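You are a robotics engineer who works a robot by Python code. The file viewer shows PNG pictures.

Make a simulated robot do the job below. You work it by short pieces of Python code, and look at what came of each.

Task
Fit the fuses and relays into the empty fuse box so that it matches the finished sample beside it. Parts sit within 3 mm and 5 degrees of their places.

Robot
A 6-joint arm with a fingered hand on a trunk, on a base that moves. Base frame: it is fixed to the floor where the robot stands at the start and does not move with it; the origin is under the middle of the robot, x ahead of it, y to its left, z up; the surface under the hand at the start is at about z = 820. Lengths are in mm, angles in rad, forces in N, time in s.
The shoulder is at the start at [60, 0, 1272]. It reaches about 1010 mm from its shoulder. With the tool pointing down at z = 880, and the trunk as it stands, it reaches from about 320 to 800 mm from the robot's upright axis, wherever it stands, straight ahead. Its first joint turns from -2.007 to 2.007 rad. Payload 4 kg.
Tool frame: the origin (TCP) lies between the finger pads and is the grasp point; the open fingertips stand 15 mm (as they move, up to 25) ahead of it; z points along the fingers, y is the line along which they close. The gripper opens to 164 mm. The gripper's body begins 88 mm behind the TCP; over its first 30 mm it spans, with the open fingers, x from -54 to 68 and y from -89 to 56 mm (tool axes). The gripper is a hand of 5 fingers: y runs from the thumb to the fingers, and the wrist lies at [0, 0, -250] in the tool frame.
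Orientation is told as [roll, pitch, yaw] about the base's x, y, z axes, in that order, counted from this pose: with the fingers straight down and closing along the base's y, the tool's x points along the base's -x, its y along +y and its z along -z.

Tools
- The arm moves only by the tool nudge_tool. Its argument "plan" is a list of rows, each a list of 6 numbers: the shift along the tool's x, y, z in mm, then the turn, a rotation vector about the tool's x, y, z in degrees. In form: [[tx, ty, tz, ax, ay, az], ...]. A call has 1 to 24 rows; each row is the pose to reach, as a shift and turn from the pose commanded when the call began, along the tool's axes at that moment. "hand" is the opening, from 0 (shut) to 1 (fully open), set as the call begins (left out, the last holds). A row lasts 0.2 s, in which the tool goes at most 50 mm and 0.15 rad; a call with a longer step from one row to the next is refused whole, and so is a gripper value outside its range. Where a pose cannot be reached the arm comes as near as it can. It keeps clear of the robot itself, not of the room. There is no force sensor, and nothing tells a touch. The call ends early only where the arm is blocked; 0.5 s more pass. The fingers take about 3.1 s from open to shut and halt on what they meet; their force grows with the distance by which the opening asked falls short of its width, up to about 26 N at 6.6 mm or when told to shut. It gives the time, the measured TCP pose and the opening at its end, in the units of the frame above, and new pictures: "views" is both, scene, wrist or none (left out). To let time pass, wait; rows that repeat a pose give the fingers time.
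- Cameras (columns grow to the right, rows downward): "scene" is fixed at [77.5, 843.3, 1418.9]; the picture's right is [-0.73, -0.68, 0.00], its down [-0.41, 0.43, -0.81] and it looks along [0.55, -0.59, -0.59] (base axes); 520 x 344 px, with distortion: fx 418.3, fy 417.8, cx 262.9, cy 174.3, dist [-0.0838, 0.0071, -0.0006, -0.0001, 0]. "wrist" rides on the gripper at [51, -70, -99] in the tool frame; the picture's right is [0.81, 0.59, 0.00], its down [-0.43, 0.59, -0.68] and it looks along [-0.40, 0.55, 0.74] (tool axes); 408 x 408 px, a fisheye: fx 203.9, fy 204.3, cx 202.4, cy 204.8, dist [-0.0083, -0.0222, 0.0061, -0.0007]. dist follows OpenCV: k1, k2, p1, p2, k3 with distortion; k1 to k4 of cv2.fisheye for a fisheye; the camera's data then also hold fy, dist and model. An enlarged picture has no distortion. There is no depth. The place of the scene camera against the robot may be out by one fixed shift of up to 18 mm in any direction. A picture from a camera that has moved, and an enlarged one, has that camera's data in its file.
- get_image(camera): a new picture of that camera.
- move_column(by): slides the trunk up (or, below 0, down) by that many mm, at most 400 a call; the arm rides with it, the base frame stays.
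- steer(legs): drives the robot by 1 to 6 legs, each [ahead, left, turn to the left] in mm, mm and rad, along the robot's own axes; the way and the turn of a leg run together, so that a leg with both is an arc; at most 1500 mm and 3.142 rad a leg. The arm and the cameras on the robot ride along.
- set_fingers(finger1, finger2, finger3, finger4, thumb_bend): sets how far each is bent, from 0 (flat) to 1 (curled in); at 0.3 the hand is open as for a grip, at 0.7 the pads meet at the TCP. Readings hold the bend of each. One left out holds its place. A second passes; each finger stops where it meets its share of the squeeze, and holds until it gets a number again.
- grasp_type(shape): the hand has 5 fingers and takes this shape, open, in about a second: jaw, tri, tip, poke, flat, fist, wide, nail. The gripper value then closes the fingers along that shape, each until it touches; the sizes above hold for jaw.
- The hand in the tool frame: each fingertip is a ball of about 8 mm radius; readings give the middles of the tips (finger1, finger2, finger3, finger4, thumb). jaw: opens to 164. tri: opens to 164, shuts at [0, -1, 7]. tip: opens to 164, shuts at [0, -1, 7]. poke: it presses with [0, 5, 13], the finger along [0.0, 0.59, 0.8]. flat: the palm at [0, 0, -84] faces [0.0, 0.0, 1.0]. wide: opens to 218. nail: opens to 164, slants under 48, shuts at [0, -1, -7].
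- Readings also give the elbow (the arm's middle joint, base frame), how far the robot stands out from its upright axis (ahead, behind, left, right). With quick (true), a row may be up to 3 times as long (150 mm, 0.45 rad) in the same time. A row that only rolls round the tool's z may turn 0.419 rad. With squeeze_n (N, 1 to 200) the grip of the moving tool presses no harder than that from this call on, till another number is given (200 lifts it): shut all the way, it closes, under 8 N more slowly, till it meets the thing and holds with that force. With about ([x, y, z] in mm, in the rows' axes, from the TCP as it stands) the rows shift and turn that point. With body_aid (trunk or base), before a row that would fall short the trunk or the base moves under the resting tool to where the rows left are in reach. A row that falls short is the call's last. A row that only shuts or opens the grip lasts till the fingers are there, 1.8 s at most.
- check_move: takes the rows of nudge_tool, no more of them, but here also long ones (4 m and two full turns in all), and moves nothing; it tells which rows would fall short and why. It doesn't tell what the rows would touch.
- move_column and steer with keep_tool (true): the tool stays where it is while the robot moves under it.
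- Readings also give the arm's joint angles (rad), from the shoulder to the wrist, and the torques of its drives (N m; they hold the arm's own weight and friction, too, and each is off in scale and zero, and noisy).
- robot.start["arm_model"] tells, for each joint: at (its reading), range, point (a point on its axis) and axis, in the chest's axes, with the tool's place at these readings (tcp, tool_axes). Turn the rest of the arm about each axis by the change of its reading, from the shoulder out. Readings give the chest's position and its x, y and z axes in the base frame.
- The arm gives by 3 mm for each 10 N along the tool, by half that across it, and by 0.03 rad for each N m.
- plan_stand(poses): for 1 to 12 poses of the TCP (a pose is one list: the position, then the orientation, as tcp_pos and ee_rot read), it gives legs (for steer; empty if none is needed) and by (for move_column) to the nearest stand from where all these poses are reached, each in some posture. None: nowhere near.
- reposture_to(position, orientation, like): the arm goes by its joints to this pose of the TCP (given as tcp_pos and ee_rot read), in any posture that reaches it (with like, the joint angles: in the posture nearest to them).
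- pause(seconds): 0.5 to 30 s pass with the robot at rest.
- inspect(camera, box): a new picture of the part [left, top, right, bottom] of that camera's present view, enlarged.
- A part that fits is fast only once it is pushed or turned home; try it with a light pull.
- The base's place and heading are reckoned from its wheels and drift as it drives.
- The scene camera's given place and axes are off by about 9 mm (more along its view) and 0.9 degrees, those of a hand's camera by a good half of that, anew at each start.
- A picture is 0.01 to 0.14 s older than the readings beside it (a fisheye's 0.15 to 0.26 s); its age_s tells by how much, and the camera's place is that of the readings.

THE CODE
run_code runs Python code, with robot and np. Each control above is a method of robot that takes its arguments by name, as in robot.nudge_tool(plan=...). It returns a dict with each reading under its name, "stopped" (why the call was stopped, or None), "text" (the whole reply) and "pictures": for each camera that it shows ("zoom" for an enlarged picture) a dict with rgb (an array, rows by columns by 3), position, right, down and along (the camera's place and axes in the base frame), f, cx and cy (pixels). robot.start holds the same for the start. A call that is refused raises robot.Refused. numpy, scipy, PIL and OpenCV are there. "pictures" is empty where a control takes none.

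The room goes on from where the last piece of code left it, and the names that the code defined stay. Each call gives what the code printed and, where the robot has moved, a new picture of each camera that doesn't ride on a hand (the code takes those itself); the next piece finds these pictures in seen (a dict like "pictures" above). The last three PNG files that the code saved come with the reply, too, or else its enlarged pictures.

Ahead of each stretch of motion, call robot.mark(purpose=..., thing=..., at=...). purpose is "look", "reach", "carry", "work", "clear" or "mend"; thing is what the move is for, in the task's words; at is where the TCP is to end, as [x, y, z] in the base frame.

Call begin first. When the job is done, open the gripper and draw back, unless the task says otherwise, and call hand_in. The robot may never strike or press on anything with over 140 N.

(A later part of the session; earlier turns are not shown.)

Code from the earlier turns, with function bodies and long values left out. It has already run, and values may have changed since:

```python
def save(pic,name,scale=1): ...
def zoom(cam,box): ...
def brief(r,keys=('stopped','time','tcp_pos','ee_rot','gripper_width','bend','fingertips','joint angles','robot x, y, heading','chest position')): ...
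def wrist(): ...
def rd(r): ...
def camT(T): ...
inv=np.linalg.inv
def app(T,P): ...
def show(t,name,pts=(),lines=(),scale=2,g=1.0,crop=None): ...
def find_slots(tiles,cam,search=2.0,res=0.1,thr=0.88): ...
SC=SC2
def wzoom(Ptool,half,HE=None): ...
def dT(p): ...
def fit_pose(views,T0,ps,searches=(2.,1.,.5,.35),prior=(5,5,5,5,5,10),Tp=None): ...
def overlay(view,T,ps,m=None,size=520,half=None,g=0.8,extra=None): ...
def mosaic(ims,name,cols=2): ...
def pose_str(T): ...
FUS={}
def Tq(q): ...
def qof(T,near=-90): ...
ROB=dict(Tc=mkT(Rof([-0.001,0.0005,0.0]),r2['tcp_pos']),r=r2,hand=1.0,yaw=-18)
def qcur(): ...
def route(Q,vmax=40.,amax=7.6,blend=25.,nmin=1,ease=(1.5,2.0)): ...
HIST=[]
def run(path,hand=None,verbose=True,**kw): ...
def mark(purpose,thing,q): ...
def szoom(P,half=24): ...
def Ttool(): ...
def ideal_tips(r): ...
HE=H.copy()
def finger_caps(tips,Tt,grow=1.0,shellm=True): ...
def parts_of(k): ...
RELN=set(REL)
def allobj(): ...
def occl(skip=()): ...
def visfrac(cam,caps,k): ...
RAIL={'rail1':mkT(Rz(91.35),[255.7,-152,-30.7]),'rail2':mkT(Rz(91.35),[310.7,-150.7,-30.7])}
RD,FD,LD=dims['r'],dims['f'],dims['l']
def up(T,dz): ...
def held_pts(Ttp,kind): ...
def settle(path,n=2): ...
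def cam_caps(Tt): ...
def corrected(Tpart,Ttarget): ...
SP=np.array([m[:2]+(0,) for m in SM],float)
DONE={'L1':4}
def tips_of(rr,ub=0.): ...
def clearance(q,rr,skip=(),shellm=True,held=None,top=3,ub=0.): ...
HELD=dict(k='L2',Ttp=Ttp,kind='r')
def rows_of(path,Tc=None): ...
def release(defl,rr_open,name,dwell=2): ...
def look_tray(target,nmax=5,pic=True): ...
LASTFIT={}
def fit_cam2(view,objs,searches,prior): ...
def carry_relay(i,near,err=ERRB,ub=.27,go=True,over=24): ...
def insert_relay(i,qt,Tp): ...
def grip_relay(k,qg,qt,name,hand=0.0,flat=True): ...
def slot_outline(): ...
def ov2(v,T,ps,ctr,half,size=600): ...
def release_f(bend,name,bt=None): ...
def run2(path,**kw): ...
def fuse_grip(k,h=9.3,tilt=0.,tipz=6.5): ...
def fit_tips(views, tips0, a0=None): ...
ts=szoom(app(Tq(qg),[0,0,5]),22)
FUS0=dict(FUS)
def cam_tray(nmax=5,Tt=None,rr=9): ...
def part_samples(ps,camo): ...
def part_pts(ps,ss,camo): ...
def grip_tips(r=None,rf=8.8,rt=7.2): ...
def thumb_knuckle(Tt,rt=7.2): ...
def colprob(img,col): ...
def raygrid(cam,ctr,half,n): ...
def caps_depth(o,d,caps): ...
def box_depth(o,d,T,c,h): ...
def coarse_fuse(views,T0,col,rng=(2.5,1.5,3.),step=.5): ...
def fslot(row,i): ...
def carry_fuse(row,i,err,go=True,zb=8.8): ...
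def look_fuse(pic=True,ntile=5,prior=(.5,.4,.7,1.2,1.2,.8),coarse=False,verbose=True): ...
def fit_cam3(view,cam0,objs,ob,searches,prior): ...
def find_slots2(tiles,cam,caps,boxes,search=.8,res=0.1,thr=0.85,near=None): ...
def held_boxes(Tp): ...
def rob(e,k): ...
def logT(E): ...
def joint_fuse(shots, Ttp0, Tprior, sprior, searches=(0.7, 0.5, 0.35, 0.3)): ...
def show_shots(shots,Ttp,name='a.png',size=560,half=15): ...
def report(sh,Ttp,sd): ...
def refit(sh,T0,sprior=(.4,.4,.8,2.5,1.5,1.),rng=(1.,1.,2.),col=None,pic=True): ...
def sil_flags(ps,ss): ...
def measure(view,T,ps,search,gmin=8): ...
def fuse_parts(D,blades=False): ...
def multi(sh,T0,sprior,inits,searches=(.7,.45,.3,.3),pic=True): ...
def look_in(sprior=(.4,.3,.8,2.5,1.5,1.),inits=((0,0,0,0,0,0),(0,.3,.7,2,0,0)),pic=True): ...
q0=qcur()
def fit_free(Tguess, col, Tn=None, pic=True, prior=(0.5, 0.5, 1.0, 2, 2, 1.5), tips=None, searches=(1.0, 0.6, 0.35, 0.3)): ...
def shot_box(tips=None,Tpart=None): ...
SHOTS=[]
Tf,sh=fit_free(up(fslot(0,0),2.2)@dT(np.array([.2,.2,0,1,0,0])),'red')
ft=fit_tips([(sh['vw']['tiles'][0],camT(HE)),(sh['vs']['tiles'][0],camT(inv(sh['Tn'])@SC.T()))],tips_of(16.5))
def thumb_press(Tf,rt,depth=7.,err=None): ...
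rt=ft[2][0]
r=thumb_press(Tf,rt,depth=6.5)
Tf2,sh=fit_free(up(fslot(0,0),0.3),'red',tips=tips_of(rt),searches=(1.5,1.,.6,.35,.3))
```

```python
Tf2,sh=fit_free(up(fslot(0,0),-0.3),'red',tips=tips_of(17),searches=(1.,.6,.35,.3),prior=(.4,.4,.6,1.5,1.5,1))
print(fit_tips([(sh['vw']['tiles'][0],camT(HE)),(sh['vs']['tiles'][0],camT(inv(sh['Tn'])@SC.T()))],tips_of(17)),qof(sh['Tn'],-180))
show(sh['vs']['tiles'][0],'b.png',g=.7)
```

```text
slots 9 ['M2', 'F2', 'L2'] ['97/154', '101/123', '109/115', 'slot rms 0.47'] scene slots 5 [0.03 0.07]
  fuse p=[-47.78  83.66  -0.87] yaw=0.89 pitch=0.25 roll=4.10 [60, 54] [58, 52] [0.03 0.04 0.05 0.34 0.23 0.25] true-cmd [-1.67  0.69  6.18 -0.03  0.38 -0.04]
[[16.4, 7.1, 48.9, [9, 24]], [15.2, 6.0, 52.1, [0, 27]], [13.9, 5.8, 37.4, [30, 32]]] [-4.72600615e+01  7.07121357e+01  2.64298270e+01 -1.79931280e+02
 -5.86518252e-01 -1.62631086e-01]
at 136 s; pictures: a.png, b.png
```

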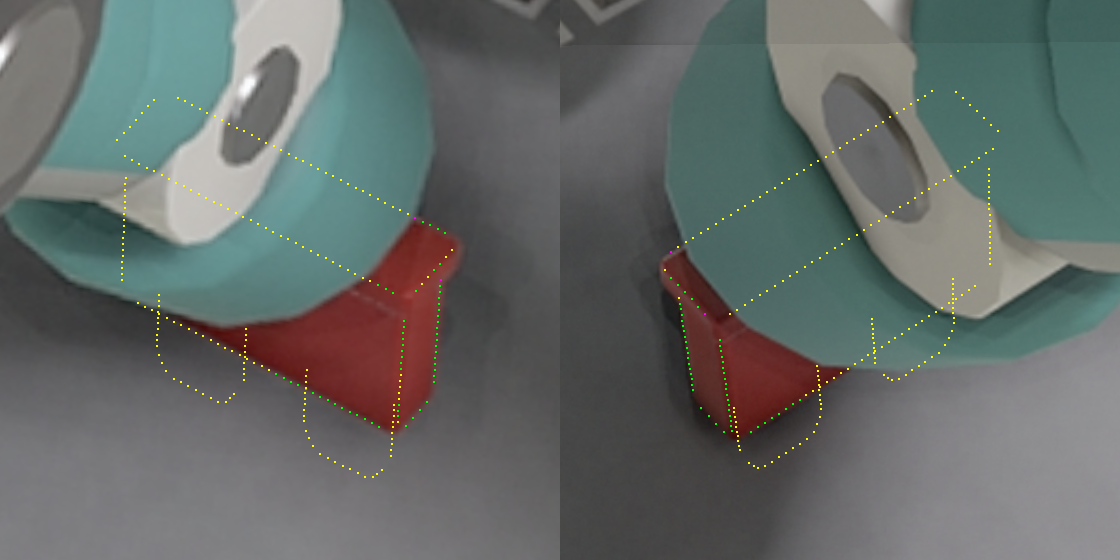

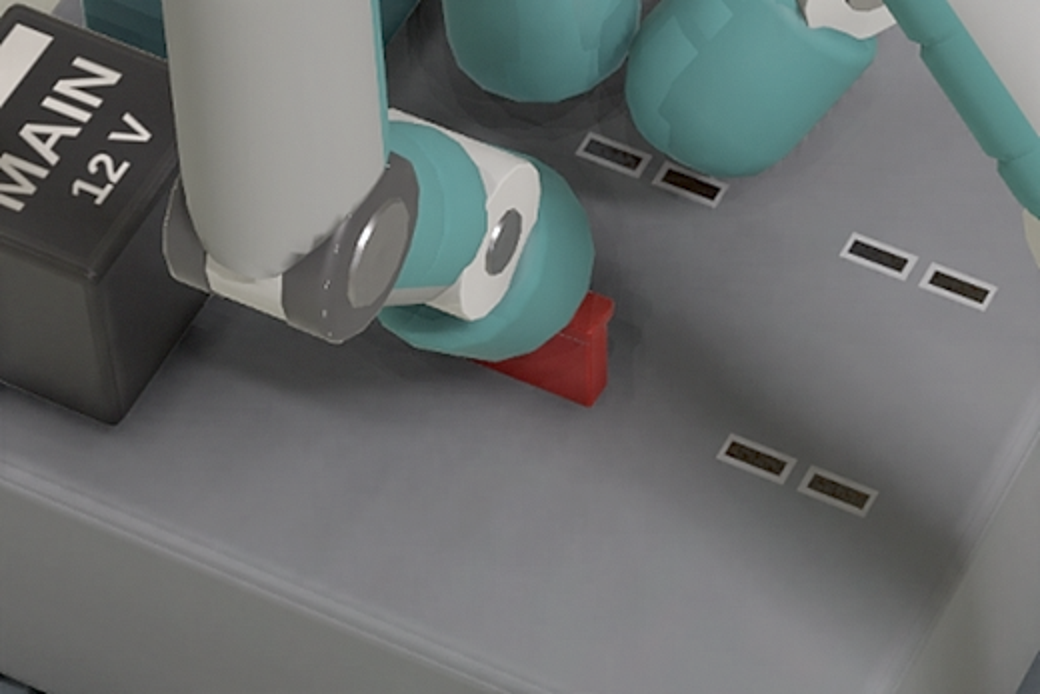

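```python
# how far had the first fuse risen in the rail when pinched?
Tg=FUS0['red1']; tgt_=Tq(fuse_grip('red2',9.5)+np.r_[FUS0['red1'][:3,3]-FUS0['red2'][:3,3],0,0,0])
vs_=dict(cam=SC,tiles=[ts],caps=finger_caps(grip_tips(),tgt_,.35)+thumb_knuckle(tgt_))
for z0 in(1,2,3):
    T,inf=fit_pose([vs_],up(Tg,z0),fuse_parts(FD,True),searches=(.7,.5,.3),prior=(.15,.1,2,1,1,1)); print(z0,np.round(T[:3,3]-Tg[:3,3],2),inf['n'],inf['inl'])
DONE['red1']=(0,0); FUS['red1']=up(fslot(0,0),-.3)
q0=qcur(); mark('clear','red 10 A fuse',q0+[0,0,30,0,0,0])
r=run(settle(route([q0,q0+[0,0,34,0,0,0]],vmax=14,ease=(2,1.5)),2))
ROB['err']=np.array([-2,-.8,.6,0,-.1,.2]); Tf3,sh=fit_free(up(fslot(0,0),-0.3),'red',tips=tips_of(16),searches=(1.,.6,.35,.3))
```

```text
1 [-0.02 -0.04 -0.23] [17] [16]
2 [-0.04 -0.1   3.77] [47] [37]
3 [0.04 0.09 3.74] [44] [37]
t=137.1 rows=7 cmd [-4.559e+01  7.002e+01  5.425e+01 -1.799e+02 -9.700e-01 -1.200e-01] read-cmd [-0.35 -0.52 -0.63  0.07 -0.25  0.12] w 99.6
  slots 9 ['M2', 'red1', 'F2', 'L2'] ['84/150', '29/87', '110/130', '116/119', 'slot rms 0.46'] scene slots 6 [0.03 0.07]
  fuse p=[-48.   84.   -0.3] yaw=0.00 pitch=0.00 roll=0.00 [0, 0] [0, 0] [0.5 0.5 1.  2.  2.  1.5] true-cmd [-1.82 -0.76  0.78  0.03 -0.2   0.15]
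at 137 s; pictures: scene, a.png
```

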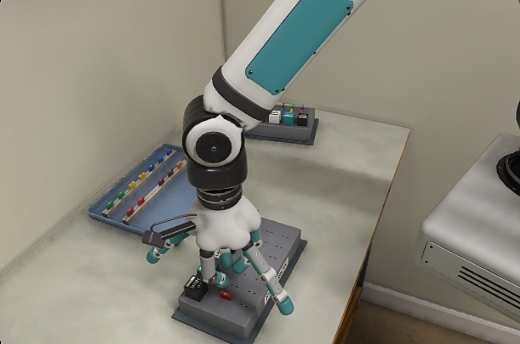

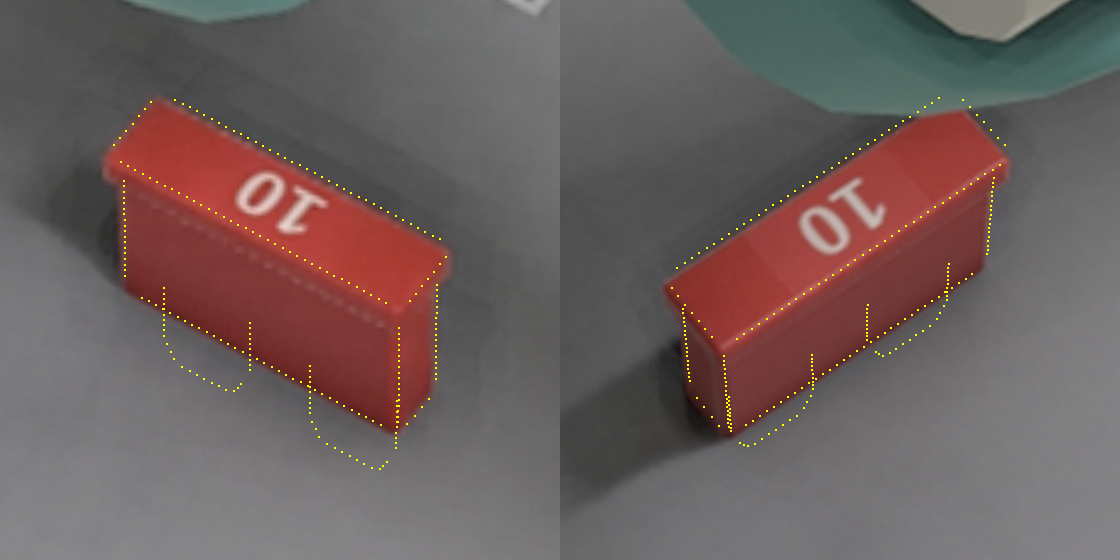

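```python
def fit_seated(k,sh,pic=False):
    ps=fuse_parts(FD,True)[:2]; ps[0]['col']=k[:-1]; vs=[dict(v,boxes=occl((k,)),zmin=None) for v in (sh['vs'],sh['vw'])]
    T,inf=fit_pose(vs,FUS[k],ps,searches=(1.,.6,.35,.3),prior=(.5,.5,1,3,2,1.5)); print(k,pose_str(T),inf['n'],inf['inl'],inf['sd']); return T
FUS['red1']=fit_seated('red1',sh)
for k,tl in (('yellow1',4),('blue3',4),('blue3',4.5)):
    qg=fuse_grip(k,12,tl); print(k,np.round(qg,2),clearance(qg,16.5,(k,)),robot.check_move(plan=rows_of([qg+[-120,0,60,0,0,0],qg+[0,0,30,0,0,0],qg+[2,1,18,0,0,0],qg+[2,1,0,0,0,0]]))['text'].split('\n')[0])
```

```text
red1 p=[-47.7   83.98  -0.67] yaw=0.43 pitch=-0.74 roll=-0.39 [176, 173] [175, 163] [0.02 0.02 0.03 0.07 0.2  0.11]
yellow1 [ 3.1191e+02 -1.5100e+02 -1.2070e+01 -8.8570e+01  1.0000e-01 -4.0000e+00] [(4.0, 'rail2'), (10.9, 'rimB'), (12.0, 'blue3')] every row is in reach
blue3 [ 3.1287e+02 -1.8897e+02 -1.2070e+01 -8.8570e+01  1.0000e-01 -4.0000e+00] [(3.9, 'rail2'), (10.8, 'rimB'), (12.0, 'yellow1')] every row is in reach
blue3 [ 3.1281e+02 -1.8897e+02 -1.2060e+01 -8.8570e+01  1.1000e-01 -4.5000e+00] [(3.8, 'rail2'), (10.9, 'rimB'), (12.0, 'yellow1')] every row is in reach
at 137 s; pictures: scene
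```

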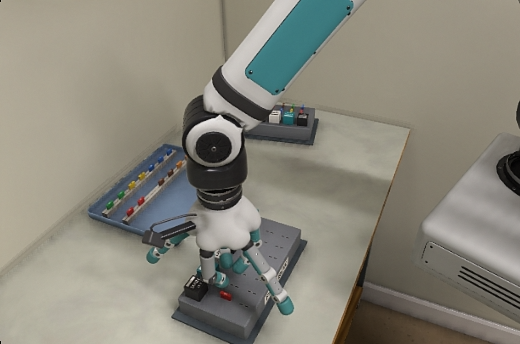

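```python
AMP=dict(red='red 10 A fuse',blue='blue 15 A fuse',green='green 30 A fuse',yellow='yellow 20 A fuse',orange='orange 5 A fuse',brown='brown 7.5 A fuse')
def to_fuse(k,h,tilt,err=np.array([-1.0,-0.6,0.2,0,-0.08,0.4]),rise=None,hover=16):
    qg=fuse_grip(k,h,tilt,7.2); q0=qcur(); qh=qg+[0,0,hover,0,0,0]-err; W=[q0]; bl=[]
    if q0[2]<50: a=q0.copy(); a[2]=56; W.append(a); bl.append(14)
    f=(60-q0[0])/(qh[0]-q0[0]); m=q0+(qh-q0)*f; m[2]=56; b=qh+[-45,0,30,-4,0,0]; b[1]=q0[1]+(qh[1]-q0[1])*.93
    W+=[m,b,qh+[0,0,5,0,0,0],qh]; bl+=[50,30,3]
    path=settle(route(W,vmax=44,amax=8.3,blend=bl,ease=(1.8,2.8)),3)
    dense=np.vstack([path[j]+(path[j+1]-path[j])*s for j in range(len(path)-3) for s in(0,.5)])
    cl=sorted([clearance(q,17,top=1,ub=.05)[0] for q in dense[2:]]); tx=robot.check_move(plan=rows_of(path[:24]))['text'].split('\n')[0]; print(len(path),cl[:2],tx)
    assert cl[0][0]>1.5 and tx.startswith('every')
    mark('reach',AMP[k[:-1]],qg); r=run2(path,hand=(16.5-8)/82); print('  ',r['fingertips'],r['joint angles'],r['chest position'])
    qt,T2=look_tray(k); return qg,qt
qg,qt=to_fuse('blue3',11.5,4.)
```

```text
18 [(10.6, 'blue3'), (10.6, 'blue3')] every row is in reach
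t=141.2 rows=18 cmd [ 3.1382e+02 -1.8837e+02  3.9300e+00 -8.8570e+01  1.8000e-01 -4.4000e+00] read-cmd [-0.31  0.21  0.05 -0.1  -0.21  0.27] w 17.7
   [[112.7, -35.7, -11.8], [10.1, 13.0, 7.7], [-10.4, 14.1, 6.0], [-112.6, -36.2, -10.9], [0.0, -16.7, 5.9]] [-0.288, 1.389, 0.0, 0.445, 0.002, 1.232, -0.049] [35.3, 221.8, 1164.1]
used ['brown2', 'brown1', 'yellow1', 'yellow2', 'orange1'] same 0.87 ['61/68', '85/88', '74/74', '85/88', '74/89', '32/33', '133/133', '87/87']
true-cmd [ 0.11 -0.7  -0.37 -0.04 -0.23  0.65] true-read [ 0.42 -0.92 -0.42  0.06 -0.02  0.39]
blue3 moved [-0.09  0.16  0.37] p=[ 312.13 -188.83  -30.26] yaw=92.13 pitch=0.49 roll=-0.18 [62, 38] [51, 35]
at 141 s; pictures: scene, a.png
```

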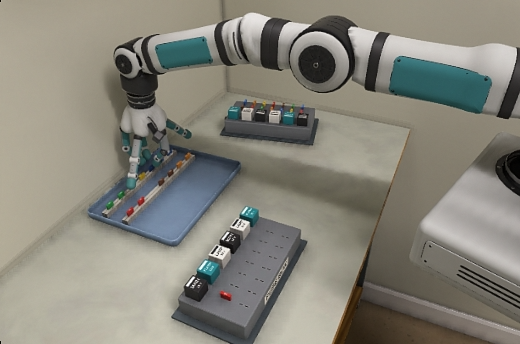

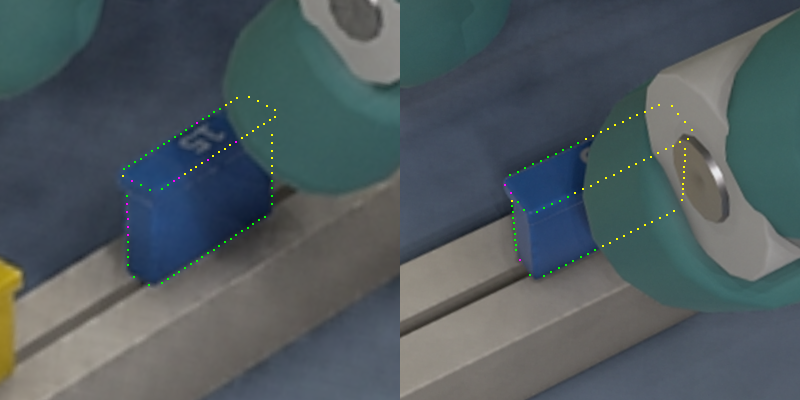

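```python
import inspect as _i
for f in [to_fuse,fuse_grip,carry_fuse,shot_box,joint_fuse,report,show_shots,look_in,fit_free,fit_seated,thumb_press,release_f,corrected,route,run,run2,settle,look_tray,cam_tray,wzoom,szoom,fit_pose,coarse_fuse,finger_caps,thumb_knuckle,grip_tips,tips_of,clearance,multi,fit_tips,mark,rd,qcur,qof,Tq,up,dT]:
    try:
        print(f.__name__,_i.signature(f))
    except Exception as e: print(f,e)
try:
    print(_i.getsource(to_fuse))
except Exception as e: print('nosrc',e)
print(qg,qt,qcur())
print(HELD, DONE, list(FUS))
```

```text
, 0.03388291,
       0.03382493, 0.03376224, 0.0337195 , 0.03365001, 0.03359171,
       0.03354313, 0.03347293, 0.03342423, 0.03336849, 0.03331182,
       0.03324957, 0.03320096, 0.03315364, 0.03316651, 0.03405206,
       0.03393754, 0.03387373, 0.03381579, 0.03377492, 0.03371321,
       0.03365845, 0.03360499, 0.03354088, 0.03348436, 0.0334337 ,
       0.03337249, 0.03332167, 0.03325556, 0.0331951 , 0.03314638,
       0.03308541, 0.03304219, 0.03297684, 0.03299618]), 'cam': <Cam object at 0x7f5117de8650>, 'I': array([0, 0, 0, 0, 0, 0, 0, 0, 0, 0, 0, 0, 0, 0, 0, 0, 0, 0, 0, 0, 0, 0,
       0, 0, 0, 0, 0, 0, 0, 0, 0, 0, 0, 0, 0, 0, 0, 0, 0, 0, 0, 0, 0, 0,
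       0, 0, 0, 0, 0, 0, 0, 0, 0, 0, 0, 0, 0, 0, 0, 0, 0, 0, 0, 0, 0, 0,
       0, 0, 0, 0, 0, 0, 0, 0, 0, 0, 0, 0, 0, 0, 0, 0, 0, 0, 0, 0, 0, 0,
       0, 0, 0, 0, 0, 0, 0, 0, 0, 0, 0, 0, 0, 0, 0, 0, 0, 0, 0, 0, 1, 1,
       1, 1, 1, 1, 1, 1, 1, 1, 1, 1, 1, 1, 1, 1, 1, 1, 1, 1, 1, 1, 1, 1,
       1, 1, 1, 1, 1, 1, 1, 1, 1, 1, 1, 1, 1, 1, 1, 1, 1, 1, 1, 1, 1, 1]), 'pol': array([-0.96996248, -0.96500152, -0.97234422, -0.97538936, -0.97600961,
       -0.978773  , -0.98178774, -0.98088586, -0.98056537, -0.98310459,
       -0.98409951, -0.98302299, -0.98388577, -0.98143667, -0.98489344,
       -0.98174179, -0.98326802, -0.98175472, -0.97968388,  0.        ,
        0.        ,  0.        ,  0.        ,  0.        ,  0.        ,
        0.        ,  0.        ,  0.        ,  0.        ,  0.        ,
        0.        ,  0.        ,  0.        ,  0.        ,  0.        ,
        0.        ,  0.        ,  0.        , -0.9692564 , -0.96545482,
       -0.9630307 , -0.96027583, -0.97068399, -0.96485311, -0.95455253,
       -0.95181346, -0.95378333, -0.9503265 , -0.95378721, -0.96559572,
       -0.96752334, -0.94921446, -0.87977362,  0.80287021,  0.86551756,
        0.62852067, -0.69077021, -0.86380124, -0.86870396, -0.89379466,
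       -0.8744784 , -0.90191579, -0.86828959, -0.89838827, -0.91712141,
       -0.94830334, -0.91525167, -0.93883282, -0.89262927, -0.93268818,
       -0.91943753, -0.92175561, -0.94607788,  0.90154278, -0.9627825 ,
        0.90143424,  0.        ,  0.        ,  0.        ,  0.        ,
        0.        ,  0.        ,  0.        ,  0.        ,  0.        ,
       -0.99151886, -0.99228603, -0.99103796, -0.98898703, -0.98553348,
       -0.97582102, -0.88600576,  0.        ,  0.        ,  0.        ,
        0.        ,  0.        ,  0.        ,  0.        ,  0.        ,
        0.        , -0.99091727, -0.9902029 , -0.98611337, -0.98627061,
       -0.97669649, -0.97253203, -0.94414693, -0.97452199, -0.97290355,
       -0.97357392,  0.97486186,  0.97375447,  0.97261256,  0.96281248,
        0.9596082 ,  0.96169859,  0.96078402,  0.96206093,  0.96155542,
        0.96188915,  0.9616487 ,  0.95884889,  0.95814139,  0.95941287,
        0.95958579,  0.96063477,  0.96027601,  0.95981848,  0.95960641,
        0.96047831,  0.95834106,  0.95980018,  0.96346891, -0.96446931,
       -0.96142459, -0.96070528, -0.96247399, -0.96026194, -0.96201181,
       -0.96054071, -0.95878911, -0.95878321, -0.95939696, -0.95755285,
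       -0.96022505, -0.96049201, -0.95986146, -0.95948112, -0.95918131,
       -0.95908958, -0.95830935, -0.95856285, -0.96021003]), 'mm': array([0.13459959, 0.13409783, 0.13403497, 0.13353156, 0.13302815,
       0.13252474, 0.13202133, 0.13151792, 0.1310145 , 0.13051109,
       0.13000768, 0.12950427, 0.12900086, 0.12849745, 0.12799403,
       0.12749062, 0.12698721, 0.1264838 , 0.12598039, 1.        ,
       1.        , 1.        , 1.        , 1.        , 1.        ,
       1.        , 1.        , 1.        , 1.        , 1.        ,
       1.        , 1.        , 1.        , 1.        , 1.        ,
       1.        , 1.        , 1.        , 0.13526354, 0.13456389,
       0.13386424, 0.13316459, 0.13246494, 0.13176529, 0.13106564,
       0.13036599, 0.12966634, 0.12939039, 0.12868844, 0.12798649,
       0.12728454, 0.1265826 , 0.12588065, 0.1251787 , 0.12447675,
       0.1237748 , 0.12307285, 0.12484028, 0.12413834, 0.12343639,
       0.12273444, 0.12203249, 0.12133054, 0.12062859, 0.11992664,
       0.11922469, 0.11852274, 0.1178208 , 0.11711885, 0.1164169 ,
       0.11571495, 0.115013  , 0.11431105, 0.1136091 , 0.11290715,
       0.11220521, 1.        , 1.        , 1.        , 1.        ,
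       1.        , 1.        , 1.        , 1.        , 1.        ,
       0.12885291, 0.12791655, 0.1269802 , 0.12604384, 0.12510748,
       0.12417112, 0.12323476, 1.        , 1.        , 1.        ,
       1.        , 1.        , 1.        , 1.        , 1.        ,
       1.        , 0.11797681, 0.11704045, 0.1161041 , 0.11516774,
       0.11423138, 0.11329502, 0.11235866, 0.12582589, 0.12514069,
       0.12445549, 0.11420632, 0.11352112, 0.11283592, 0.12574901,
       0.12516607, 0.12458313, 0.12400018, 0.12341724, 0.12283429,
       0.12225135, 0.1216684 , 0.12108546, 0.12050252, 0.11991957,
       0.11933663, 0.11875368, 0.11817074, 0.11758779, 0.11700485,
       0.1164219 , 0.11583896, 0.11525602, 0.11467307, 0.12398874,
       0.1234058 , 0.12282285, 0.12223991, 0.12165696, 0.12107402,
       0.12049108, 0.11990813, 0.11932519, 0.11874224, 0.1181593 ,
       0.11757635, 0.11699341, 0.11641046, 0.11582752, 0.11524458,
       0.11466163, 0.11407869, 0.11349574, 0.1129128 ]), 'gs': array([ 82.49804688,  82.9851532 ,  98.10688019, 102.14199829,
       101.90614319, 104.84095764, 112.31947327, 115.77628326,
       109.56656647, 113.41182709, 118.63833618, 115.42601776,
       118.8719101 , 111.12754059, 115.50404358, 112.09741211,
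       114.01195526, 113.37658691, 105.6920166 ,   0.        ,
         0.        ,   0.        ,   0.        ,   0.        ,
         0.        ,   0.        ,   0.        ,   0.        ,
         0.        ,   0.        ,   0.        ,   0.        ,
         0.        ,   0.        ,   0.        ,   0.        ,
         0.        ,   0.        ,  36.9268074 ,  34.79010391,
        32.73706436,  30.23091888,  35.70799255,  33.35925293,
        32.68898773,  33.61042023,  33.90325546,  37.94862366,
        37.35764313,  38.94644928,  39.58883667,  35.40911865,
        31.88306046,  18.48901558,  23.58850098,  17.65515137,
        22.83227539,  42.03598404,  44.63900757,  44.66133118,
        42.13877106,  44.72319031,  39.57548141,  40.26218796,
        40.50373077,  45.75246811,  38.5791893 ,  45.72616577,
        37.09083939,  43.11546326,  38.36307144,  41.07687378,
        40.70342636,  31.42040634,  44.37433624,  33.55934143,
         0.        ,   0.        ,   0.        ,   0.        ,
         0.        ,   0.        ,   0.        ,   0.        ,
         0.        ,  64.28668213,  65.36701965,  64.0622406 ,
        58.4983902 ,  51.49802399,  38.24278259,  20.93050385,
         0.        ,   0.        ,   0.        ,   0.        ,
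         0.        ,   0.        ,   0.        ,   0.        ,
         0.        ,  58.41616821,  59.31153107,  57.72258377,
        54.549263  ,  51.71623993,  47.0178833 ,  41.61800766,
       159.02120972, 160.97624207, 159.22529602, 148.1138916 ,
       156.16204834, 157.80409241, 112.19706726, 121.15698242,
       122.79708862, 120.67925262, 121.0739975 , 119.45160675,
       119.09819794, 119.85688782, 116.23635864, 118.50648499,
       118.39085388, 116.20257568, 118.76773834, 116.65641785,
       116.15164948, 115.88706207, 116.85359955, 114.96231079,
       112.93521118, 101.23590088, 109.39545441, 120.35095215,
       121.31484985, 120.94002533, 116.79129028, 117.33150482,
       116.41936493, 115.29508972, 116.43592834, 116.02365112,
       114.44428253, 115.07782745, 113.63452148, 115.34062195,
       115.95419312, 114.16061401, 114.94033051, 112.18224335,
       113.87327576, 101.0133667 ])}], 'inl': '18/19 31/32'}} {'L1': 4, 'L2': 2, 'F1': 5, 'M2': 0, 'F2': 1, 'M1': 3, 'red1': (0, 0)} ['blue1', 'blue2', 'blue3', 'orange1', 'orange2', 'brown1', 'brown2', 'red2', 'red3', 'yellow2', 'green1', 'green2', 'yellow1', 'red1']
at 141 s; pictures: none, as the robot has not moved
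```

```python
import inspect as _i, time
def sig(f):
    s=_i.signature(f); out=[]
    for n,p in s.parameters.items():
        d=p.default
        if d is _i._empty: out.append(str(p))
        else:
            t=repr(d); out.append(n+'='+(t if len(t)<40 else '<..>'))
    return f.__name__+'('+', '.join(out)+')'
for f in [to_fuse,fuse_grip,carry_fuse,shot_box,joint_fuse,report,show_shots,look_in,fit_free,fit_seated,thumb_press,release_f,corrected,route,run,run2,settle,look_tray,cam_tray,wzoom,szoom,fit_pose,coarse_fuse,finger_caps,thumb_knuckle,grip_tips,tips_of,clearance,multi,fit_tips,mark,rd,qcur,qof,Tq,up,dT,logT,fuse_parts,overlay,mosaic,show,save,cam_caps,held_pts,zoom,wrist,brief,rows_of]:
    print(sig(f))
print(qg,qt,qcur())
print(list(HELD.keys()), DONE, list(FUS))
```

```text
to_fuse(k, h, tilt, err=<..>, rise=None, hover=16)
fuse_grip(k, h=9.3, tilt=0.0, tipz=6.5)
carry_fuse(row, i, err, go=True, zb=8.8)
shot_box(tips=None, Tpart=None)
joint_fuse(shots, Ttp0, Tprior, sprior, searches=(0.7, 0.5, 0.35, 0.3))
report(sh, Ttp, sd)
show_shots(shots, Ttp, name='a.png', size=560, half=15)
look_in(sprior=(0.4, 0.3, 0.8, 2.5, 1.5, 1.0), inits=<..>, pic=True)
fit_free(Tguess, col, Tn=None, pic=True, prior=(0.5, 0.5, 1.0, 2, 2, 1.5), tips=None, searches=(1.0, 0.6, 0.35, 0.3))
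fit_seated(k, sh, pic=False)
thumb_press(Tf, rt, depth=7.0, err=None)
release_f(bend, name, bt=None)
corrected(Tpart, Ttarget)
route(Q, vmax=40.0, amax=7.6, blend=25.0, nmin=1, ease=(1.5, 2.0))
run(path, hand=None, verbose=True, **kw)
run2(path, **kw)
settle(path, n=2)
look_tray(target, nmax=5, pic=True)
cam_tray(nmax=5, Tt=None, rr=9)
wzoom(Ptool, half, HE=None)
szoom(P, half=24)
fit_pose(views, T0, ps, searches=(2.0, 1.0, 0.5, 0.35), prior=(5, 5, 5, 5, 5, 10), Tp=None)
coarse_fuse(views, T0, col, rng=(2.5, 1.5, 3.0), step=0.5)
finger_caps(tips, Tt, grow=1.0, shellm=True)
thumb_knuckle(Tt, rt=7.2)
grip_tips(r=None, rf=8.8, rt=7.2)
tips_of(rr, ub=0.0)
clearance(q, rr, skip=(), shellm=True, held=None, top=3, ub=0.0)
multi(sh, T0, sprior, inits, searches=(0.7, 0.45, 0.3, 0.3), pic=True)
fit_tips(views, tips0, a0=None)
mark(purpose, thing, q)
rd(r)
qcur()
qof(T, near=-90)
Tq(q)
up(T, dz)
dT(p)
logT(E)
fuse_parts(D, blades=False)
overlay(view, T, ps, m=None, size=520, half=None, g=0.8, extra=None)
mosaic(ims, name, cols=2)
show(t, name, pts=(), lines=(), scale=2, g=1.0, crop=None)
save(pic, name, scale=1)
cam_caps(Tt)
held_pts(Ttp, kind)
zoom(cam, box)
wrist()
brief(r, keys=<..>)
rows_of(path, Tc=None)
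[ 3.12823346e+02 -1.88972496e+02 -1.18708067e+01 -8.85700000e+01
  9.98224690e-02 -3.99875424e+00] [ 3.13936560e+02 -1.89076244e+02  3.56147354e+00 -8.86101498e+01
 -5.02605309e-02 -3.74532492e+00] [ 3.13823346e+02 -1.88372496e+02  3.92919328e+00 -8.85700000e+01
  1.79822469e-01 -4.39875424e+00]
['k', 'Ttp', 'kind', 'name', 'sh'] {'L1': 4, 'L2': 2, 'F1': 5, 'M2': 0, 'F2': 1, 'M1': 3, 'red1': (0, 0)} ['blue1', 'blue2', 'blue3', 'orange1', 'orange2', 'brown1', 'brown2', 'red2', 'red3', 'yellow2', 'green1', 'green2', 'yellow1', 'red1']
at 141 s; pictures: none, as the robot has not moved
```

```python
print(FD); print(RAIL if len(repr(RAIL))<800 else '')
for k in FUS: print(k,pose_str(FUS[k]))
```

```text
{'bx': np.float64(8.954456462112159), 'by': np.float64(1.9158323014295242), 'H': np.float64(12.265451416607702), 'cx': np.float64(9.495307551494086), 'cy': np.float64(2.6267361281337878), 'ch': 1.6, 'l0': 2.15, 'l1': 7.35, 'bl': 6.5, 'bt': 0.32, 'rb': 0.4, 'rc': 0.2, 'cw': 0.8, 'chh': 1.6}
{'rail1': array([[-2.49916984e-02, -9.99687658e-01, -4.64512063e-05,
         2.56172726e+02],
       [ 9.99687557e-01, -2.49917168e-02,  4.49649356e-04,
        -1.52313919e+02],
       [-4.50669807e-04, -3.51991918e-05,  9.99999898e-01,
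        -3.06499277e+01],
       [ 0.00000000e+00,  0.00000000e+00,  0.00000000e+00,
         1.00000000e+00]]), 'rail2': array([[-2.51031294e-02, -9.99684856e-01, -1.47455302e-04,
         3.11131806e+02],
       [ 9.99684719e-01, -2.51032057e-02,  5.40383396e-04,
        -1.50945693e+02],
       [-5.43914698e-04, -1.33843498e-04,  9.99999843e-01,
        -3.06481016e+01],
       [ 0.00000000e+00,  0.00000000e+00,  0.00000000e+00,
         1.00000000e+00]])}
blue1 p=[ 314.15 -265.17  -30.63] yaw=91.43 pitch=0.00 roll=0.00
blue2 p=[ 313.19 -227.06  -30.63] yaw=91.43 pitch=0.00 roll=0.00
blue3 p=[ 312.23 -188.99  -30.63] yaw=91.43 pitch=0.00 roll=0.00
orange1 p=[ 259.08 -266.45  -30.63] yaw=91.43 pitch=0.00 roll=0.00
orange2 p=[ 258.13 -228.41  -30.63] yaw=91.43 pitch=0.00 roll=0.00
brown1 p=[ 257.18 -190.33  -30.63] yaw=91.43 pitch=0.00 roll=0.00
brown2 p=[ 256.22 -152.34  -30.63] yaw=91.43 pitch=0.00 roll=0.00
red2 p=[254.35 -76.32 -30.63] yaw=91.43 pitch=0.00 roll=0.00
red3 p=[253.43 -38.3  -30.63] yaw=91.43 pitch=0.00 roll=0.00
yellow2 p=[ 310.29 -112.96  -30.63] yaw=91.43 pitch=0.00 roll=0.00
green1 p=[309.36 -74.97 -30.63] yaw=91.43 pitch=0.00 roll=0.00
green2 p=[308.41 -36.96 -30.63] yaw=91.43 pitch=0.00 roll=0.00
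yellow1 p=[ 311.27 -151.02  -30.63] yaw=91.43 pitch=0.00 roll=0.00
red1 p=[-47.7   83.98  -0.67] yaw=0.43 pitch=-0.74 roll=-0.39
at 141 s; pictures: none, as the robot has not moved
```

```python
save(robot.get_image(camera='scene')['pictures']['scene'],'s.png',2)
save(robot.get_image(camera='wrist')['pictures']['wrist'],'w.png',2)
t=szoom(app(FUS['blue3'],[0,0,14]),26); save(t,'z.png',1)
```

```text
at 141 s; pictures: s.png, w.png, z.png
```

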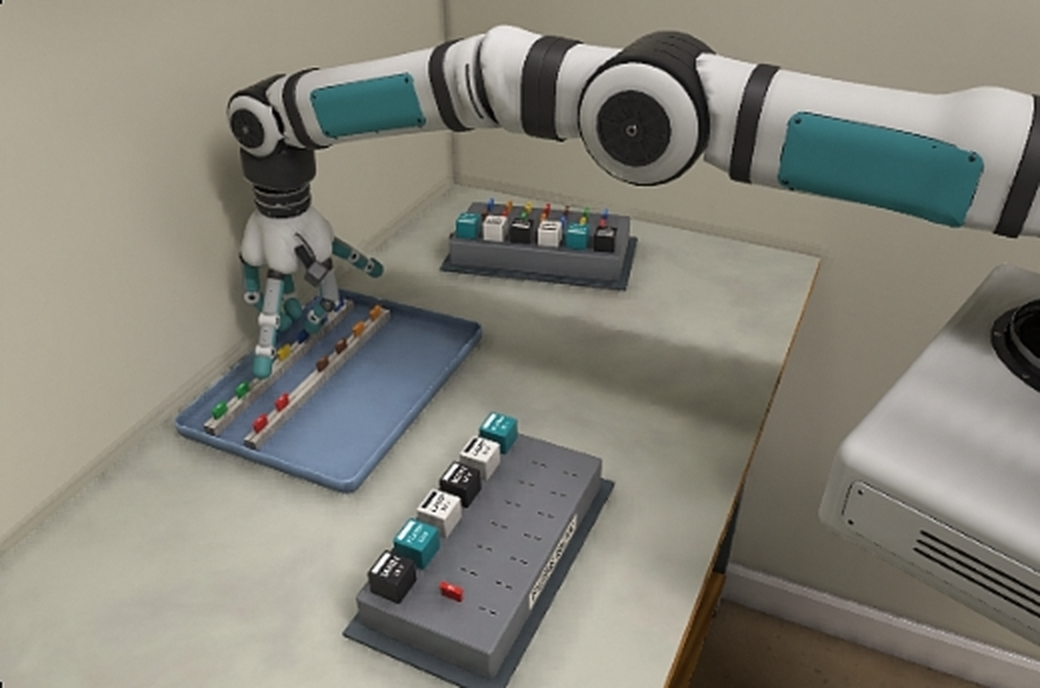

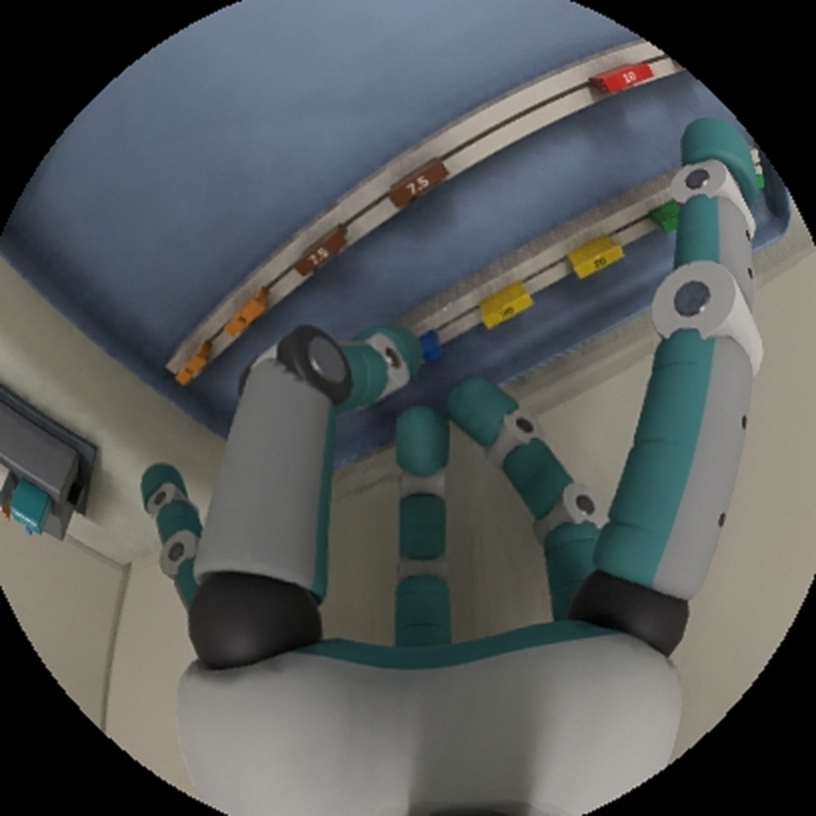

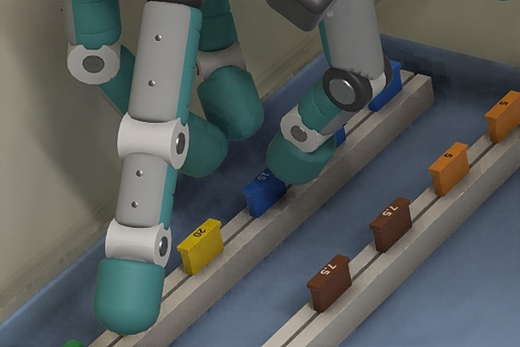

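```python
def grab_fuse(k,qg,qt,lift=16,raise_=1.5):
    qc=qg-(qt-qcur()); mark('reach',AMP[k[:-1]],qg)
    run(route([qcur(),qc],vmax=9,ease=(1,2))); run([qc],hand=0.0)
    r=robot.set_fingers(finger1=0,finger4=0); ROB['r']=rd(r); print(r['fingertips'],r['bend'])
    HELD.clear(); HELD.update(k=k,Ttp=inv(Tq(qg))@up(FUS[k],raise_),kind='f',name=AMP[k[:-1]],T0=FUS[k].copy(),qg=qg.copy()); del FUS[k]
    mark('carry',HELD['name'],qg+[0,0,lift,0,0,0])
    r=run(settle(route([qc,qc+[0,0,lift,0,0,0]],vmax=8,ease=(1.5,1.5)),3)); print(r['fingertips'],r['bend'])
def shot_lift(rng=(2.,1.2,3.5)):
    Tn=cam_tray(); Tp=Tn@HELD['Ttp']; tips=grip_tips(ROB['r']); caps=finger_caps(tips,Tn,.35)+thumb_knuckle(Tn)
    vw=dict(cam=camT(Tn@HE),tiles=[wzoom([4,0,12],22,HE)],fmax=1224,caps=caps,boxes=occl())
    vs=dict(cam=SC,tiles=[szoom(app(Tp,[0,0,4]),14)],caps=caps+cam_caps(Tn),boxes=occl())
    sh=dict(Tn=Tn,vw=vw,vs=vs,ob=[],objs=[],T0=Tn,s0=[.2,.2,.2,.06,.06,.06],tips=tips)
    return sh
grab_fuse('blue3',qg,qt)
shL=shot_lift()
Tp=shL['Tn']@HELD['Ttp']; Tc_=coarse_fuse([shL['vs'],shL['vw']],Tp,'blue',rng=(2.,1.,3.)); print(pose_str(Tp),pose_str(Tc_))
Ttp0=inv(shL['Tn'])@Tc_
Tp=multi(shL,Ttp0,[1,1,1,3,3,3],((0,0,0,0,0,0),(0,0,0,4,0,0),(0,0,0,-4,0,0)))
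```

```text
t=142.3 rows=4 cmd [ 312.71 -188.27  -11.5   -88.53    0.33   -4.65] read-cmd [-1.12 -0.32  0.79 -0.26 -0.13  0.12] w 17.7
t=143.4 rows=1 cmd [ 312.71 -188.27  -11.5   -88.53    0.33   -4.65] read-cmd [-1.03 -0.35  1.19 -0.26 -0.24  0.12] w 1.6
[[112.0, -37.5, -11.2], [4.7, 4.6, 5.9], [-6.0, 5.2, 4.6], [-110.9, -35.8, -10.9], [0.3, -2.5, 3.7]] [0.0, 0.71, 0.71, 0.03, 0.73]
t=145.9 rows=7 cmd [ 312.71 -188.27    4.5   -88.53    0.33   -4.65] read-cmd [-2.04  0.09  0.39 -0.26 -0.24  0.12] w 102.9
[[111.9, -36.3, -11.0], [5.3, 4.0, 5.9], [-6.0, 5.2, 4.6], [-110.9, -35.8, -10.9], [0.3, -2.5, 3.7]] [0.0, 0.71, 0.71, 0.03, 0.73]
['brown2', 'brown1', 'yellow1', 'yellow2', 'orange2'] ['71/72', '82/88', '74/74', '83/89', '56/89', '128/132', '100/100']
true-cmd [-1.41 -0.3   0.3  -0.04 -0.09  0.49]
p=[ 310.75 -188.54  -12.47] yaw=91.43 pitch=-0.13 roll=-0.16 p=[ 309.08 -189.22  -16.17] yaw=91.43 pitch=-0.13 roll=-0.16
  tries [(np.float64(59.7), [310.56, -189.38, -18.88]), (np.float64(18.1), [310.21, -189.53, -18.59]), (np.float64(17.7), [310.2, -189.54, -18.58])]
  in hand p=[  1.05  -2.45 -23.34] yaw=-179.20 pitch=3.18 roll=1.05 [0.13 0.24 0.38 0.36 0.31 0.47] 103/109 20/26
  part p=[ 310.56 -189.38  -18.88] yaw=92.00 pitch=3.12 roll=-3.11 tips [[310.76, -184.98, -25.62], [311.09, -194.46, -25.1]] true-cmd [-1.42 -0.09  0.08 -0.05 -0.11  0.5 ]
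at 146 s; pictures: scene, a.png
```

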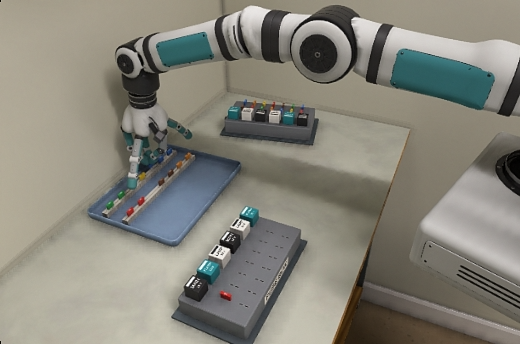

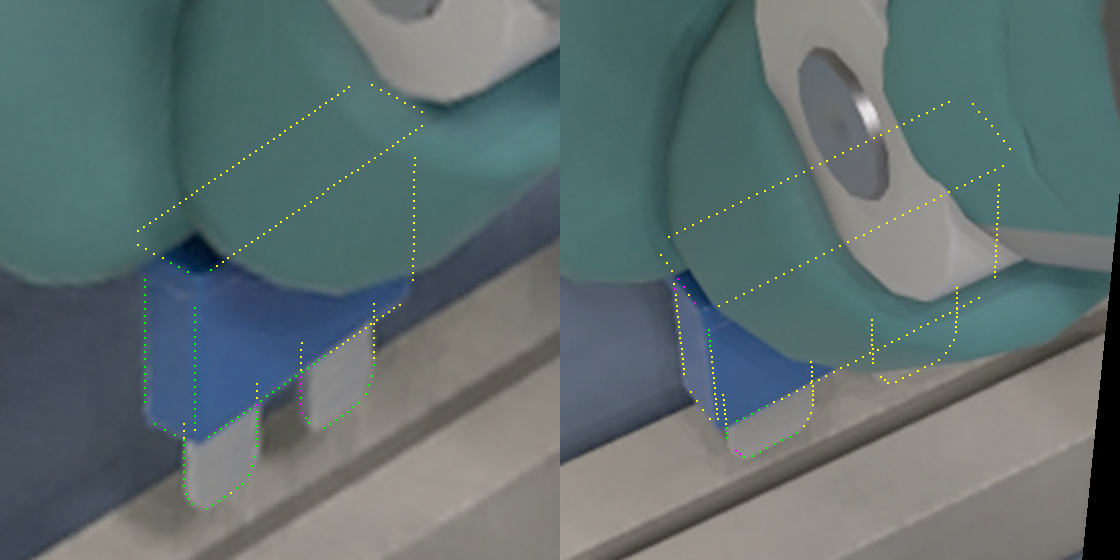

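```python
for h in HIST[-22:]:
    r=h[2]; print(round(r['time'],1),np.round(h[0][:3],1),r['fingertips'][1:3],r['fingertips'][4],r['bend'])
shL=HELD['sh']; Ttp1=HELD['Ttp'].copy()
r=robot.pause(seconds=1.0); ROB['r']=rd(r); print(r['time'],r['fingertips'])
sh2=shot_lift(); Tp=multi(sh2,Ttp1,[1,1,1,3,3,3],((0,0,0,0,0,0),(0,0,-.7,0,0,0)))
```

```text
106.3 [  2.7 -18.5  31.5] [[10.2, 17.4, 4.8], [-9.7, 17.1, 5.7]] [0.0, -20.7, 6.4] [0.0, 0.65, 0.64, 0.01, 0.63]
108.0 [  2.8 -18.3  15.9] [[10.2, 17.4, 4.8], [-9.7, 17.1, 5.7]] [-0.2, -20.2, 5.2] [0.0, 0.65, 0.65, 0.01, 0.63]
108.6 [  2.8 -18.3  22. ] [[10.2, 17.4, 5.1], [-9.7, 17.1, 5.7]] [-0.2, -20.2, 5.2] [0.0, 0.65, 0.65, 0.01, 0.63]
110.7 [  6.8 -20.3  52. ] [[16.5, 22.3, 6.7], [-17.5, 23.8, 6.8]] [0.0, -28.6, 6.2] [0.0, 0.6, 0.6, 0.09, 0.59]
113.3 [ 257.2 -113.7    2.6] [[9.8, 13.2, 5.1], [-8.5, 13.2, 7.0]] [0.5, -17.0, 6.7] [0.05, 0.66, 0.66, 0.0, 0.66]
114.4 [ 257.5 -113.8  -14.2] [[9.8, 13.2, 5.1], [-8.5, 13.2, 7.0]] [0.5, -17.0, 6.7] [0.05, 0.66, 0.66, 0.0, 0.66]
115.5 [ 257.5 -113.8  -14.2] [[4.5, 6.8, 6.3], [-6.0, 7.8, 6.9]] [1.2, -7.1, 6.2] [0.09, 0.7, 0.69, 0.08, 0.71]
118.2 [ 257.5 -113.8    1.8] [[4.5, 6.8, 6.3], [-6.1, 7.0, 6.5]] [0.7, -5.9, 5.9] [0.01, 0.7, 0.7, 0.02, 0.71]
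122.2 [-45.9  84.5  21.2] [[4.5, 6.8, 6.3], [-6.1, 7.0, 6.5]] [0.7, -5.9, 5.9] [0.01, 0.7, 0.7, 0.01, 0.71]
123.7 [-46.6  84.8  16.4] [[4.5, 6.8, 6.3], [-6.1, 7.0, 6.5]] [0.7, -5.9, 5.9] [0.01, 0.7, 0.7, 0.01, 0.71]
125.0 [-45.9  84.8  14.6] [[4.5, 6.8, 6.3], [-6.1, 7.0, 6.5]] [0.7, -5.9, 5.9] [0.01, 0.7, 0.7, 0.01, 0.71]
126.3 [-45.9  84.8  20.5] [[4.5, 6.8, 6.3], [-6.1, 7.0, 6.5]] [0.7, -5.9, 5.9] [0.01, 0.7, 0.7, 0.01, 0.71]
127.6 [-45.9  84.9  15.5] [[4.5, 6.8, 6.3], [-6.1, 7.0, 6.5]] [0.7, -5.9, 5.9] [0.01, 0.7, 0.7, 0.01, 0.71]
128.7 [-46.   84.8  12.3] [[4.5, 6.8, 6.3], [-6.1, 7.0, 6.5]] [0.7, -5.9, 5.9] [0.01, 0.7, 0.7, 0.01, 0.71]
130.0 [-46.1  84.4   8.1] [[4.5, 6.8, 6.3], [-6.1, 7.0, 6.5]] [0.7, -5.9, 5.9] [0.01, 0.7, 0.7, 0.01, 0.71]
131.1 [-46.1  84.4  13.7] [[4.5, 6.8, 6.3], [-6.1, 7.0, 6.5]] [0.7, -5.9, 5.9] [0.01, 0.7, 0.7, 0.01, 0.71]
135.1 [-45.6  70.   20.2] [[10.1, 13.0, 7.7], [-9.2, 13.0, 5.5]] [-0.5, -16.8, 7.6] [0.01, 0.66, 0.67, 0.01, 0.66]
137.1 [-45.6  70.   54.2] [[10.1, 13.0, 7.7], [-9.2, 13.0, 5.5]] [0.0, -16.7, 5.9] [0.01, 0.66, 0.67, 0.01, 0.66]
141.2 [ 313.8 -188.4    3.9] [[10.1, 13.0, 7.7], [-10.4, 14.1, 6.0]] [0.0, -16.7, 5.9] [0.0, 0.66, 0.66, 0.0, 0.66]
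142.3 [ 312.7 -188.3  -11.5] [[10.1, 13.0, 7.7], [-10.4, 14.1, 6.0]] [0.0, -16.7, 5.9] [0.0, 0.66, 0.66, 0.0, 0.66]
143.4 [ 312.7 -188.3  -11.5] [[6.6, 7.7, 6.8], [-7.2, 9.4, 6.7]] [0.1, -8.3, 7.1] [0.0, 0.69, 0.68, 0.0, 0.7]
145.9 [ 312.7 -188.3    4.5] [[5.3, 4.0, 5.9], [-6.0, 5.2, 4.6]] [0.3, -2.5, 3.7] [0.0, 0.71, 0.71, 0.03, 0.73]
146.9 [[111.9, -36.3, -11.0], [5.3, 4.0, 5.9], [-6.0, 5.2, 4.6], [-110.9, -35.8, -10.9], [0.3, -2.5, 3.7]]
['brown2', 'brown1', 'yellow1', 'yellow2', 'orange2'] ['71/72', '86/88', '74/74', '83/88', '84/89', '133/133', '99/99']
true-cmd [-1.4  -0.3   0.34 -0.08 -0.17  0.53]
  tries [(np.float64(64.4), [311.04, -189.74, -19.3]), (np.float64(63.8), [311.07, -189.76, -19.34])]
  in hand p=[  1.25  -2.05 -24.  ] yaw=-178.98 pitch=3.23 roll=0.98 [0.13 0.23 0.38 0.35 0.34 0.44] 104/107 20/24
  part p=[ 311.04 -189.74  -19.3 ] yaw=92.17 pitch=3.24 roll=-3.15 tips [[311.23, -185.35, -26.05], [311.59, -194.83, -25.52]] true-cmd [-1.39 -0.23  0.29 -0.08 -0.18  0.53]
at 147 s; pictures: scene, a.png
```

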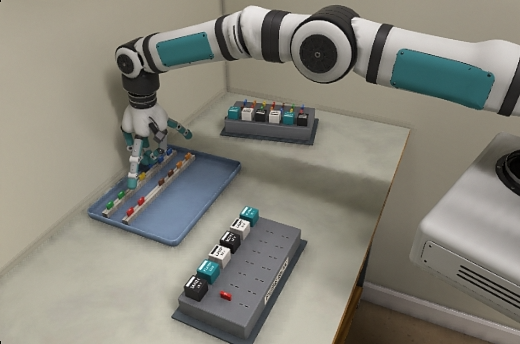

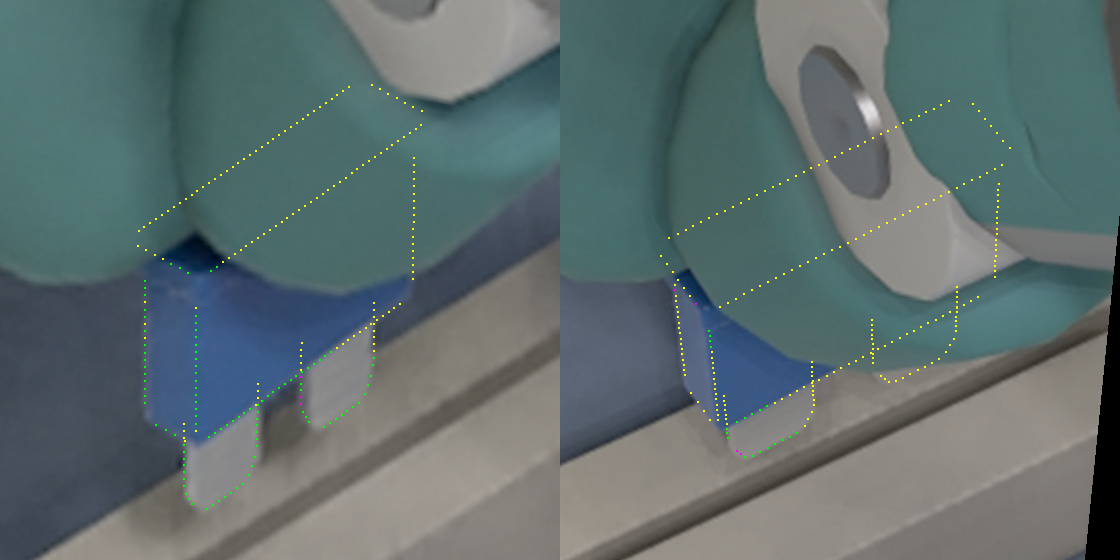

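```python
import cv2
for key in ('vs','vw'):
    a=shL[key]['tiles'][0]; b=sh2[key]['tiles'][0]; print(a['rgb'].shape,b['rgb'].shape,a['f'],b['f'])
Tp=HELD['sh']['Tn']@HELD['Ttp']
t1=szoom(app(Tp,[0,0,18]),24); t2=wzoom([0,0,6],40,HE)
from PIL import Image
im=lambda t,s:Image.fromarray((255*(t['rgb']/255.)**.7).astype(np.uint8)).resize((int(t['rgb'].shape[1]*s),int(t['rgb'].shape[0]*s)),Image.BICUBIC)
mosaic([im(t1,1.8).crop((120,0,820,620)),im(t2,1.7).crop((0,0,700,620))],'a.png')
```

```text
(347, 520, 3) (347, 520, 3) 5078.3 5088.5
(408, 408, 3) (408, 408, 3) 1522.0 1522.0
at 147 s; pictures: a.png
```

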